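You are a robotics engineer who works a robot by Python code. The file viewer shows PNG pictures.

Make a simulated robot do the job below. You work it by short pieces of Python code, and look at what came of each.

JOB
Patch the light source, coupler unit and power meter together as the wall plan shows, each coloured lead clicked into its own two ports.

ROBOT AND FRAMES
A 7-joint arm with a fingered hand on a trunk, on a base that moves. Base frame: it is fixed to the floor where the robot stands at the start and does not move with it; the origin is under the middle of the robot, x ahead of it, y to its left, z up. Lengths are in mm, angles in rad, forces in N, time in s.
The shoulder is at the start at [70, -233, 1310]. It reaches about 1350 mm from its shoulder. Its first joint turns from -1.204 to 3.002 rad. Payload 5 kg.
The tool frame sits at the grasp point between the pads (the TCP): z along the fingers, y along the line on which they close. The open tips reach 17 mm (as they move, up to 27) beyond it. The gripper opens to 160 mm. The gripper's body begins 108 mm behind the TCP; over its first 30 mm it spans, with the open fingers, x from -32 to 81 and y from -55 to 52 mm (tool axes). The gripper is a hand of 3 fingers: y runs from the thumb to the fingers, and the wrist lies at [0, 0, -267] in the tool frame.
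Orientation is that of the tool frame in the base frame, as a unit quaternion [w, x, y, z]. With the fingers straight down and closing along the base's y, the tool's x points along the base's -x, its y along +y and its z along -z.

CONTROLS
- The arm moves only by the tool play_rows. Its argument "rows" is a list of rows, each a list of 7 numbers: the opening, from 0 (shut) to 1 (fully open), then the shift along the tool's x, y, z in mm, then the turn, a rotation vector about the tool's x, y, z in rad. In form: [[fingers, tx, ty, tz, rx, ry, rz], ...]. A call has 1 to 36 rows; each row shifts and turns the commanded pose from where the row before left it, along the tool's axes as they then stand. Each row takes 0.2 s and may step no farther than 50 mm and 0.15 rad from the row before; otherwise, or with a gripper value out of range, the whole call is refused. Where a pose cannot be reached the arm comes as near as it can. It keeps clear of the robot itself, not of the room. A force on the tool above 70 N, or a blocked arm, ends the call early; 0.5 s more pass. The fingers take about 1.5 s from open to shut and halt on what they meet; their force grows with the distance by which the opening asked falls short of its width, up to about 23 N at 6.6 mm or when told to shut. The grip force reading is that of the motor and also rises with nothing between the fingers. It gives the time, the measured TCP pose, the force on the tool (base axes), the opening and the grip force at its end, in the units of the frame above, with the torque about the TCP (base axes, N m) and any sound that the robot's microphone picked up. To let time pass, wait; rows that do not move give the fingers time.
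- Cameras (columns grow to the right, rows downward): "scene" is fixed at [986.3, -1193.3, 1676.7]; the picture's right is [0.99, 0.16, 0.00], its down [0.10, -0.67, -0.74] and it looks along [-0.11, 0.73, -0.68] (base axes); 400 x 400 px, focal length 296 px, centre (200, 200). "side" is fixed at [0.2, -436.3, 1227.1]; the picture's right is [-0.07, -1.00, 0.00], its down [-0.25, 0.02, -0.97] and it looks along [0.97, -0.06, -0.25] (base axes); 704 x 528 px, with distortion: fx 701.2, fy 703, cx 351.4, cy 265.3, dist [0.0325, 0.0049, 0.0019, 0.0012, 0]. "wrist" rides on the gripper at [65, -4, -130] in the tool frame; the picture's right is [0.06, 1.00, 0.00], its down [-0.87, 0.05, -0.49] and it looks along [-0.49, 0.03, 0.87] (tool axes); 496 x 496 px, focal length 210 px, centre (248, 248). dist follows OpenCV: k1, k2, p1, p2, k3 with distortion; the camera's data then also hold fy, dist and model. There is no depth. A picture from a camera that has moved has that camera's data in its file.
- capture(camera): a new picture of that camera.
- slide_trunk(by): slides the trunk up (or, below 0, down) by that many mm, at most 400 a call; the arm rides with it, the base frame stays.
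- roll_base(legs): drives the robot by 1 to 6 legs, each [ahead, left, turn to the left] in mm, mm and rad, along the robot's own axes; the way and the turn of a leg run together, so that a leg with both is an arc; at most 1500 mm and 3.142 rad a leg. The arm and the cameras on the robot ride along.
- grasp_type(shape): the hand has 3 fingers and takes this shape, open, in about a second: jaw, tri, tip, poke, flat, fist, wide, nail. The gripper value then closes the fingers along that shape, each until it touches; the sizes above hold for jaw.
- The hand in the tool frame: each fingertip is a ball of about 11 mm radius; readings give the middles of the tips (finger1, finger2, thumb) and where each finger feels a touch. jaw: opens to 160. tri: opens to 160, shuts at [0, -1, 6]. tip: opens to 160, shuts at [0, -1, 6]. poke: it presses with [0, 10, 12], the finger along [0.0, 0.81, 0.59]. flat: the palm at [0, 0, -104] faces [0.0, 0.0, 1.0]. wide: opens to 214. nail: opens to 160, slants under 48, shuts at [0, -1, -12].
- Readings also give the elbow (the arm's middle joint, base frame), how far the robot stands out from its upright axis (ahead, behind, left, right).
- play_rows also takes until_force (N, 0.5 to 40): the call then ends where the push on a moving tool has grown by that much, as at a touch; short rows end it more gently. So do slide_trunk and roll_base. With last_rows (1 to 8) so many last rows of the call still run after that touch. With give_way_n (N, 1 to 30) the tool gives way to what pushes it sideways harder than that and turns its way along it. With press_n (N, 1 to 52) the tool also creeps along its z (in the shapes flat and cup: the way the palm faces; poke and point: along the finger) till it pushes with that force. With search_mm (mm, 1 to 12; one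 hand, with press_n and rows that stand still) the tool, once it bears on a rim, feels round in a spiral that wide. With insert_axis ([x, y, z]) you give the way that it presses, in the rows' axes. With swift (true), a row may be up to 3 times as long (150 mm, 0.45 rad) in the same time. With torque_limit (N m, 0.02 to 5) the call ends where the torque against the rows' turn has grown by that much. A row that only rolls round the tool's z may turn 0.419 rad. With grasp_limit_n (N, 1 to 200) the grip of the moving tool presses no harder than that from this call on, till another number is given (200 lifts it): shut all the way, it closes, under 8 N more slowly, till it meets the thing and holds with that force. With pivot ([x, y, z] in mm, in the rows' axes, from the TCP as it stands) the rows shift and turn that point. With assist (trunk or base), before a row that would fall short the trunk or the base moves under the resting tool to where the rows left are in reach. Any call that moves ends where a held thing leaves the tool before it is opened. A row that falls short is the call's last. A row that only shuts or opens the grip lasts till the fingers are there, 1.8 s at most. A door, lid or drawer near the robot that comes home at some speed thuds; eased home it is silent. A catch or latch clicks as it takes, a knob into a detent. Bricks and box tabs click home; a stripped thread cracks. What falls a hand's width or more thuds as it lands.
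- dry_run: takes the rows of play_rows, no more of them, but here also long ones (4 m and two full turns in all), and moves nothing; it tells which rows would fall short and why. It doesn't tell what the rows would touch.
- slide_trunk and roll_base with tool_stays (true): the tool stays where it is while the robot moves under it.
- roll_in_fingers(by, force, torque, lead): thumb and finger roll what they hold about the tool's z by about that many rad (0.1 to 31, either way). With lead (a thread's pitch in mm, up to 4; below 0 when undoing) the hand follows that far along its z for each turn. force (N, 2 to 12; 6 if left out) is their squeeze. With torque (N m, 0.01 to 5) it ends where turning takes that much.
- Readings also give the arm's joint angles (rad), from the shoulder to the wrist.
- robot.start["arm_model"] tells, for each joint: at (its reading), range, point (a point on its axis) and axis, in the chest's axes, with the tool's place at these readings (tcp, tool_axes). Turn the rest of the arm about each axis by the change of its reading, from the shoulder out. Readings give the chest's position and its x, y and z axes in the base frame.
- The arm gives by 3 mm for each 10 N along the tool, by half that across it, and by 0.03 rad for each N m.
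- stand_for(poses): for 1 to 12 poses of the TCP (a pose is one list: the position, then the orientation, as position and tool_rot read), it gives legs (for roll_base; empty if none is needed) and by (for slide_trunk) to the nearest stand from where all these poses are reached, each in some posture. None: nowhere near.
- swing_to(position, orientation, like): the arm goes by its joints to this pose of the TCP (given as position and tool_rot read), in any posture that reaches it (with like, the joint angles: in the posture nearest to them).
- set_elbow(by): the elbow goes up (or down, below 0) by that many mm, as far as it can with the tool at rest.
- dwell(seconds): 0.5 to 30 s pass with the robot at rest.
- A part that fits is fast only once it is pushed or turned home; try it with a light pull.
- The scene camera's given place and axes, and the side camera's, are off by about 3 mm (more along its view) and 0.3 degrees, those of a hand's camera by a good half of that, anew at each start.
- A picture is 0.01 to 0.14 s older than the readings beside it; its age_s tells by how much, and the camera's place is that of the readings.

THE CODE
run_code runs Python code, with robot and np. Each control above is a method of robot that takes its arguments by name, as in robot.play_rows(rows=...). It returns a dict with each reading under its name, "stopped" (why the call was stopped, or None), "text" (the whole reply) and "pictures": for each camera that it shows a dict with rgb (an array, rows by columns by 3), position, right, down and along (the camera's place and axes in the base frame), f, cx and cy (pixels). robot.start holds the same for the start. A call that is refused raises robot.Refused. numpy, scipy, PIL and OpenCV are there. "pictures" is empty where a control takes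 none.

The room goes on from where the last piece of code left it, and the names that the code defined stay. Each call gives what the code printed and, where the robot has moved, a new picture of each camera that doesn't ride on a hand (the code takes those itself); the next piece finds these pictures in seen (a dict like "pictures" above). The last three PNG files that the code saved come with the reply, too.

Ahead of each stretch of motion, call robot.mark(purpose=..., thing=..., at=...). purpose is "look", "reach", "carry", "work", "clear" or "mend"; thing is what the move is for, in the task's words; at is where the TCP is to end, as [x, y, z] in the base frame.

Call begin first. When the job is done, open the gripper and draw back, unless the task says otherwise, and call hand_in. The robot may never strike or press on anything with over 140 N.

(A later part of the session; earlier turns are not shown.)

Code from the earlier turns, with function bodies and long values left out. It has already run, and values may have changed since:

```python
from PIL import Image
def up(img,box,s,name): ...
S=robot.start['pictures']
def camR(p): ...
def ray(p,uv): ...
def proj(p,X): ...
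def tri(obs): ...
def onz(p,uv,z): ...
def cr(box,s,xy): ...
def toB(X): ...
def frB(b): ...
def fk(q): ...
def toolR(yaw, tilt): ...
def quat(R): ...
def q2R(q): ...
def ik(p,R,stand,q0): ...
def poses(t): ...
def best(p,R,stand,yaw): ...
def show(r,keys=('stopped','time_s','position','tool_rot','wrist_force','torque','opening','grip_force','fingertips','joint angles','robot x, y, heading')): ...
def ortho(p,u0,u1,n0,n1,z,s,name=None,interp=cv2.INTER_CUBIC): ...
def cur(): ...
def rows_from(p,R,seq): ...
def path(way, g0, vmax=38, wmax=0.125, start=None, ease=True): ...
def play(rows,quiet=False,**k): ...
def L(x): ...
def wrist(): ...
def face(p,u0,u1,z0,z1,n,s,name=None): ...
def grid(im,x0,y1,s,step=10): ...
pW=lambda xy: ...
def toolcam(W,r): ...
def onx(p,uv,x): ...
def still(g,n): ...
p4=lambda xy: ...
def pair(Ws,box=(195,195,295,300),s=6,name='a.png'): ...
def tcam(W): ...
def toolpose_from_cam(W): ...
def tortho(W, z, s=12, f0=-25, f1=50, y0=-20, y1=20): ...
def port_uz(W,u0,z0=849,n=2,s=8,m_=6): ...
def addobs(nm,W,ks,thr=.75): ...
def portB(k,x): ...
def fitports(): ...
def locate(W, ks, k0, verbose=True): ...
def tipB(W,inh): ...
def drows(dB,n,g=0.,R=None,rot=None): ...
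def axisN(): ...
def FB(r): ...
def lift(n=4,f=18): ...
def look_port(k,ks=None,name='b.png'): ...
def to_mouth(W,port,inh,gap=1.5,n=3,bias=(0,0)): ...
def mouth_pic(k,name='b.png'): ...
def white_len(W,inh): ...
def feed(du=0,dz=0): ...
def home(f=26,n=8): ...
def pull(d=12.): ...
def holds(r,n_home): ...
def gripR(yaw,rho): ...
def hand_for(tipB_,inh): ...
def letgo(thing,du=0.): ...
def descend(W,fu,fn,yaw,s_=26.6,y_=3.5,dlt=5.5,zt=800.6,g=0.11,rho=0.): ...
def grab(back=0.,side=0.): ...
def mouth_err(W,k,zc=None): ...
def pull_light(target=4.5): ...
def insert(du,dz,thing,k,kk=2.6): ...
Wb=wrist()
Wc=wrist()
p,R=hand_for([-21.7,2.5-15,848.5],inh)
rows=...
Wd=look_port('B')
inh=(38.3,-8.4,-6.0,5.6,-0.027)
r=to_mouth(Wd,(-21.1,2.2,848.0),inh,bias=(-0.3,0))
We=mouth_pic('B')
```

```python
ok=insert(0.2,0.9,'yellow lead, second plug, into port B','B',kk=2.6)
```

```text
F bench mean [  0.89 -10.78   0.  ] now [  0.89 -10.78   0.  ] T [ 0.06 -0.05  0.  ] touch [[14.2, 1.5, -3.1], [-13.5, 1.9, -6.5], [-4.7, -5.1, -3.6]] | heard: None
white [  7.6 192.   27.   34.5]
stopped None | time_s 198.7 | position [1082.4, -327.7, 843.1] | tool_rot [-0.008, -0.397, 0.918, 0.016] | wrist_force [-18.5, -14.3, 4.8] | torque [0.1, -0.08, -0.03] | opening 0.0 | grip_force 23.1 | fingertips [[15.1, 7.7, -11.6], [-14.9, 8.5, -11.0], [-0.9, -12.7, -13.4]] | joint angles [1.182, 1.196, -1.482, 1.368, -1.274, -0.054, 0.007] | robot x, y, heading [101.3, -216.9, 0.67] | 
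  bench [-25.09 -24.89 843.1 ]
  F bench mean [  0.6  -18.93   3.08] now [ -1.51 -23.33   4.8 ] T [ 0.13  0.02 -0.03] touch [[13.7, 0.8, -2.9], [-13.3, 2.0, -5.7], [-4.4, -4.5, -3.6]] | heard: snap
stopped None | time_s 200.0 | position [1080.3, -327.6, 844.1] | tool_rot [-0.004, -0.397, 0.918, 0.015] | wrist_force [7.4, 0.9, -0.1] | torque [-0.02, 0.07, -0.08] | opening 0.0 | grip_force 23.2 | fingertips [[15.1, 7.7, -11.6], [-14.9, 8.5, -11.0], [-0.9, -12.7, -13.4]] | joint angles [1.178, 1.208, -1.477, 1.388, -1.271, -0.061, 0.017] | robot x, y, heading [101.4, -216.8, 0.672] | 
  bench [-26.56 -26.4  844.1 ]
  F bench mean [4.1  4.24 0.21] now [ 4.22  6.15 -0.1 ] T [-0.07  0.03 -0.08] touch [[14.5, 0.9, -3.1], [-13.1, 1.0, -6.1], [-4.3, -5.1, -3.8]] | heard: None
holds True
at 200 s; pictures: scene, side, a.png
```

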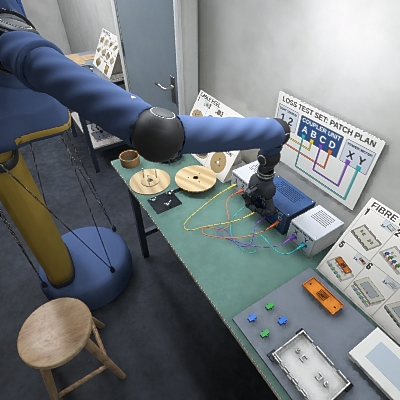

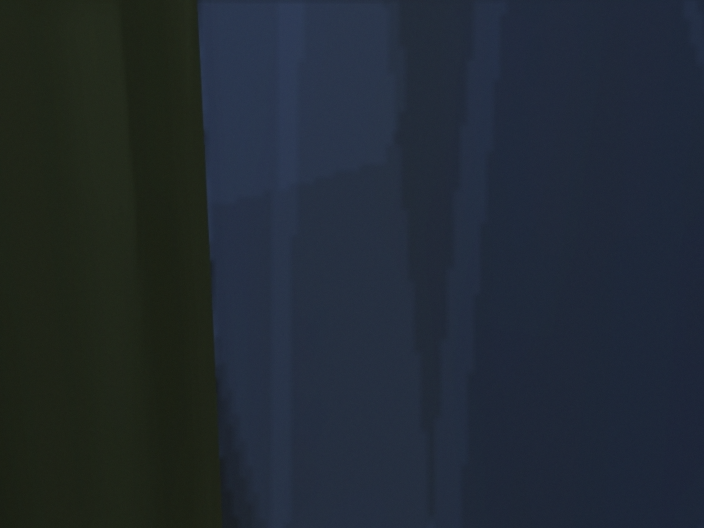

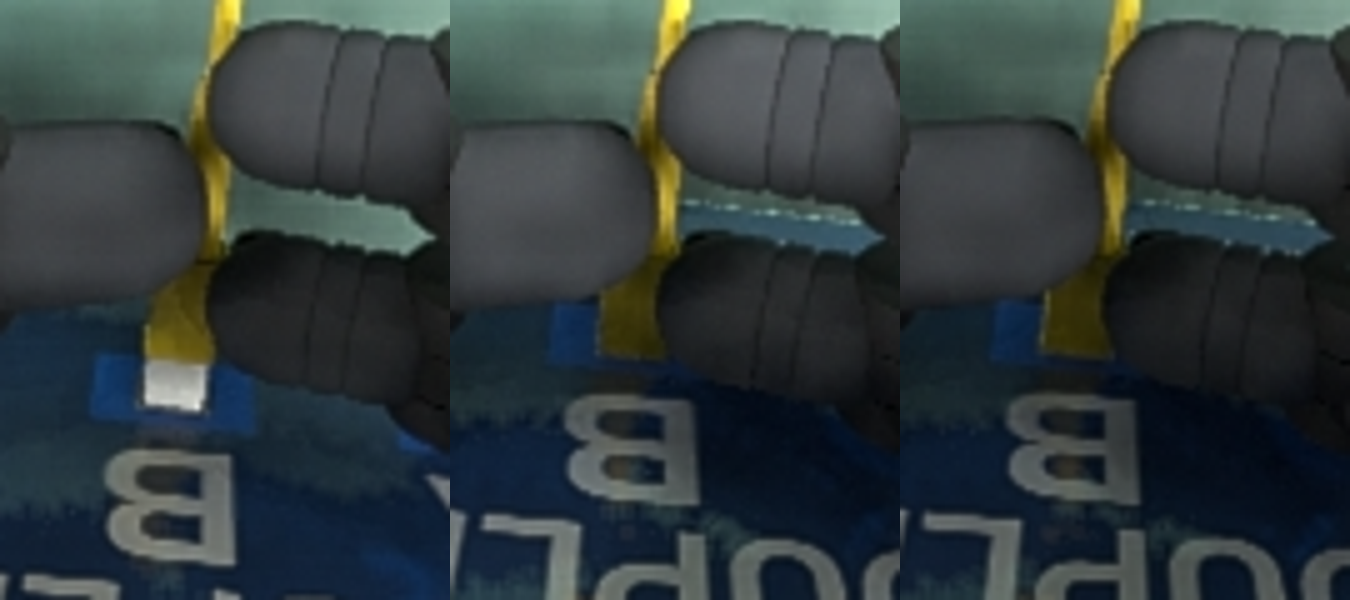

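```python
r=letgo('yellow lead, second plug',1.5)
Wk=wrist()
robot.mark(purpose='clear',thing='patched leads',at=L(frB([0,-170,1010])))
rows=path([(frB([-18,-70,925]),toolR(93,0),0.45),(frB([0,-170,1010]),toolR(87,0),1.0)],0.09,vmax=32)
print(len(rows),robot.dry_run(rows=rows)['text']); r=play(rows+still(1,2))
Wz=wrist(); up(Wz['rgb'],(0,0,496,496),2,'a.png')
up(Wz['rgb'],(100,215,400,315),5,'b.png')
up(robot.capture(camera='scene')['pictures']['scene']['rgb'],(160,150,350,310),6,'c.png')
```

```text
F bench mean [1.05 0.28 0.1 ] now [1.05 0.28 0.1 ] T [0.03 0.04 0.03] touch None | heard: None
8 every row is in reach
fingertips at the last pose, as now bent (base frame): [[967.0, -436.0, 1021.0], [991.0, -418.0, 1022.0], [1002.0, -456.0, 1023.0]]
stopped None | time_s 204.9 | position [989.2, -442.9, 1011.9] | tool_rot [-0.001, -0.329, 0.944, -0.001] | wrist_force [-0.2, 0.6, -0.9] | torque [-0.01, -0.02, -0.02] | opening 160.0 | grip_force 0.1 | fingertips [[14.7, 90.9, 6.4], [-14.8, 91.2, 5.3], [-0.5, -92.2, 4.8]] | joint angles [1.388, 1.522, -1.482, 1.775, -1.484, -0.035, 0.251] | robot x, y, heading [101.3, -216.9, 0.67] | 
  bench [  -0.35 -170.99 1011.9 ]
at 205 s; pictures: scene, side, a.png, b.png, c.png
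```

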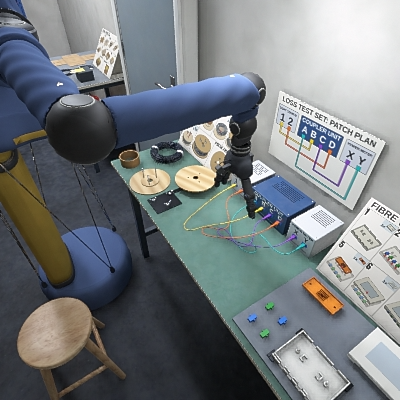

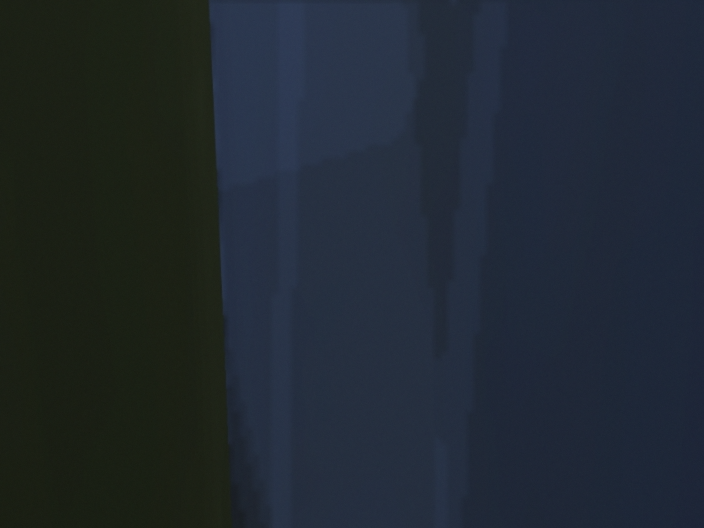

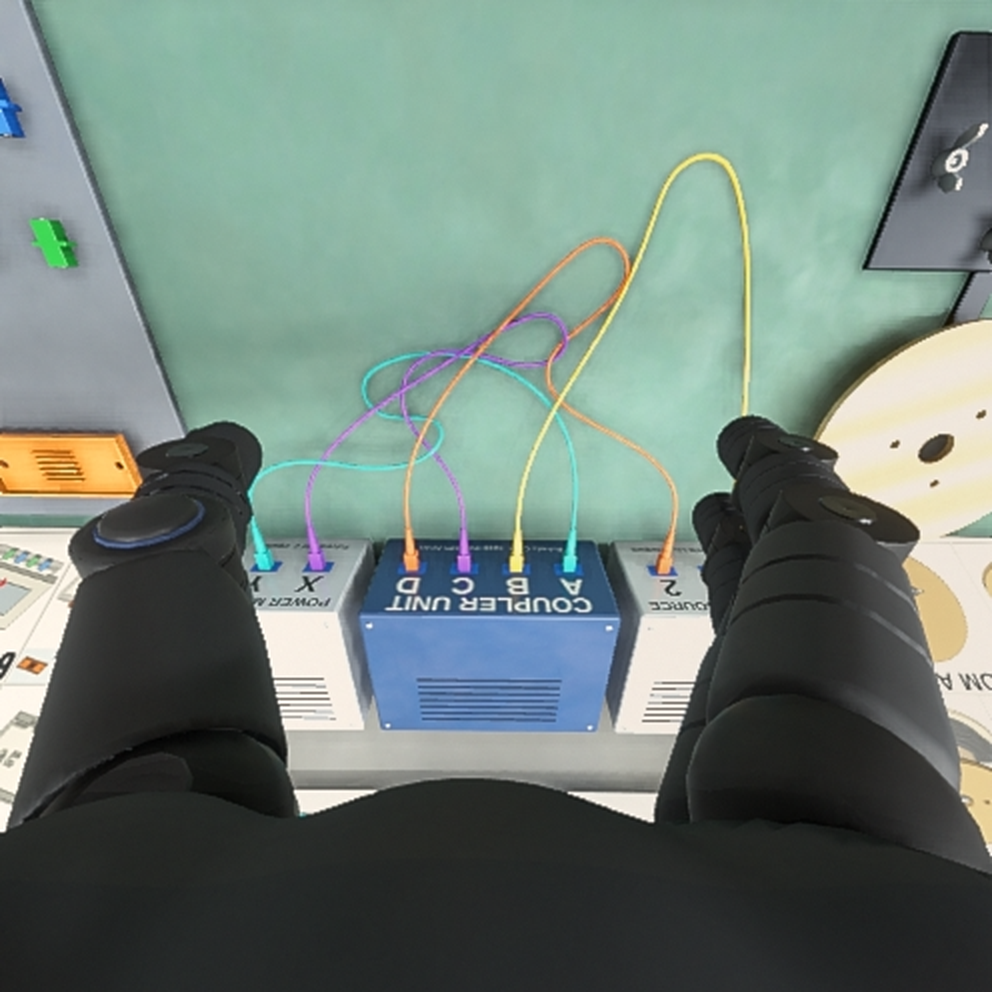

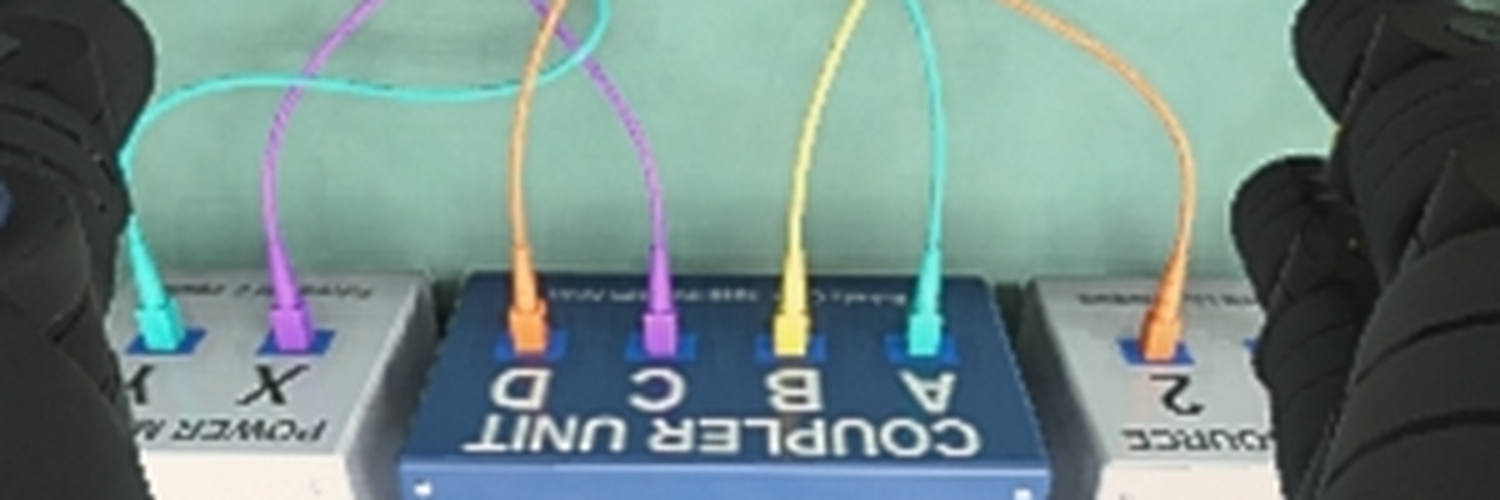

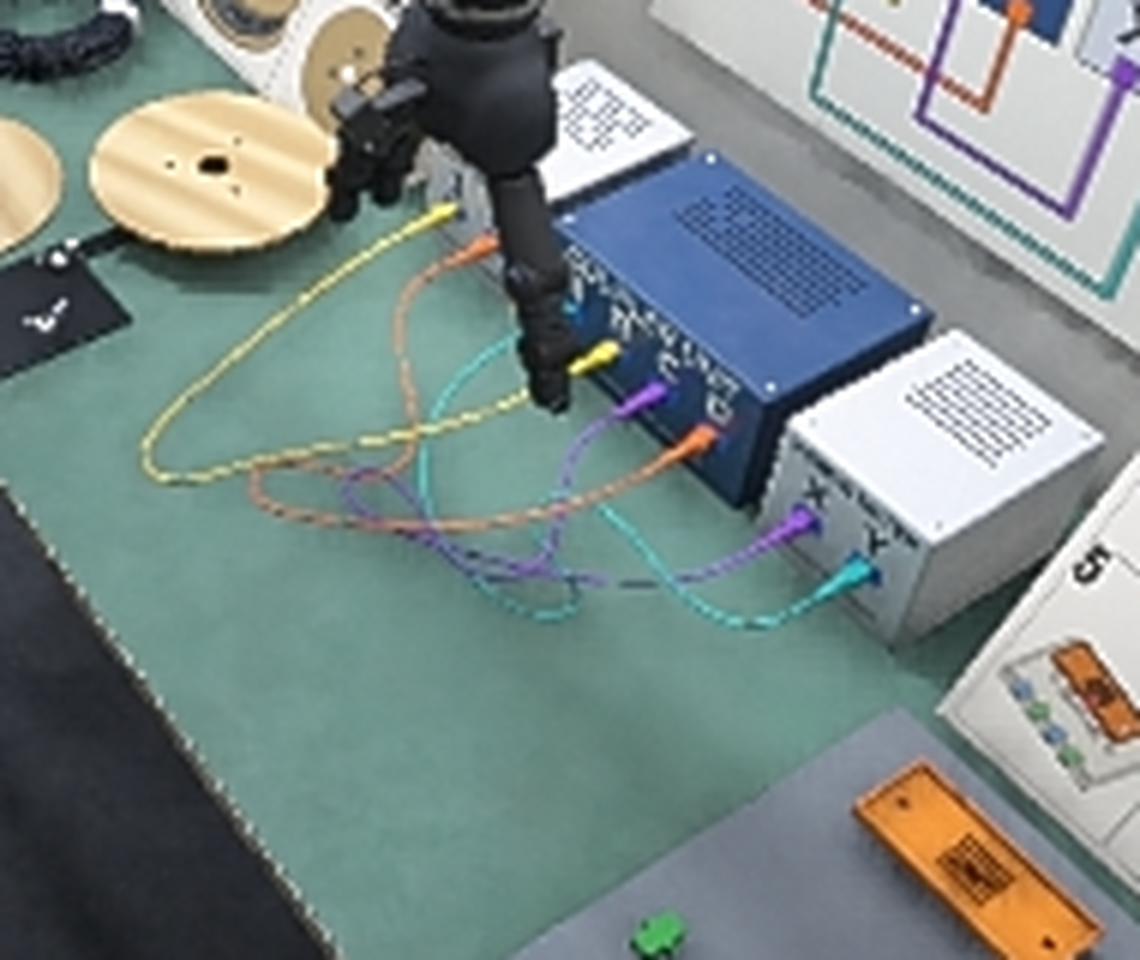

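```python
up(Wk['rgb'],(0,200,496,330),3,'a.png')
Se=robot.capture(camera='scene')['pictures']['scene']['rgb']
d=np.abs(Se.astype(int)-S['scene']['rgb']).max(2)
Image.fromarray(np.hstack([S['scene']['rgb'],Se,np.repeat(np.clip(d*3,0,255).astype(np.uint8)[...,None],3,2)])).resize((1800,600)).save('b.png')
```

```text
at 205 s; pictures: a.png, b.png
```

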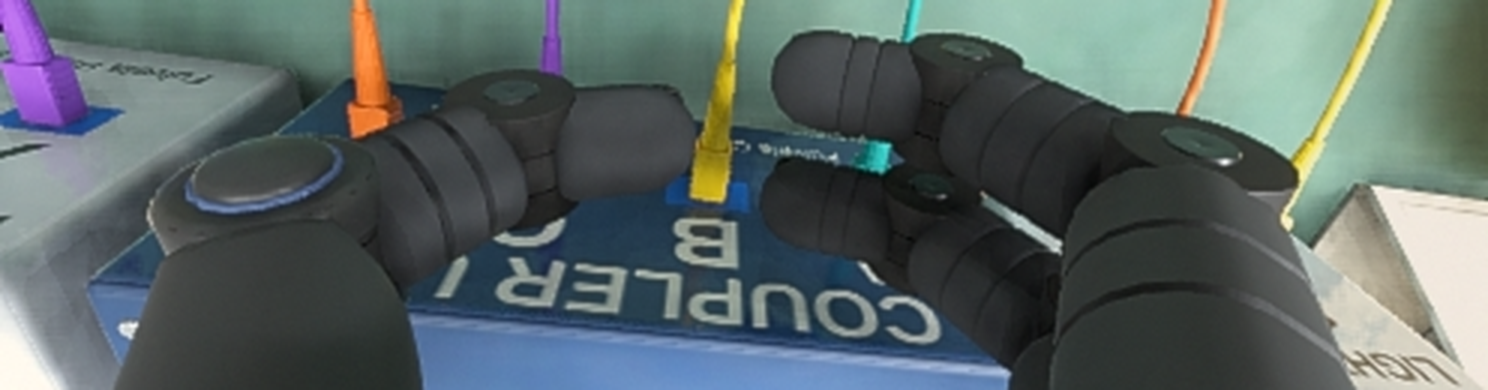

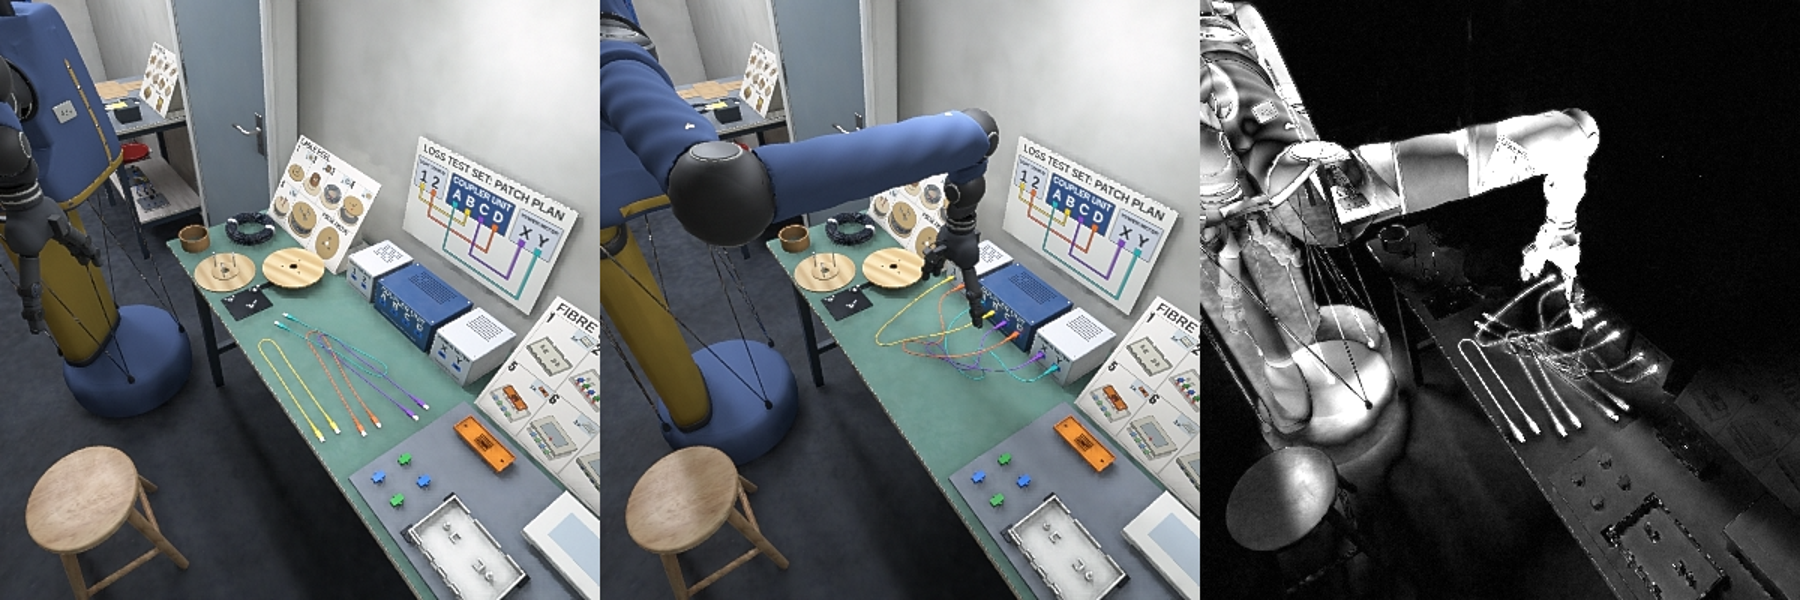

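Request:
hand_in()

```text
Handed in.
```

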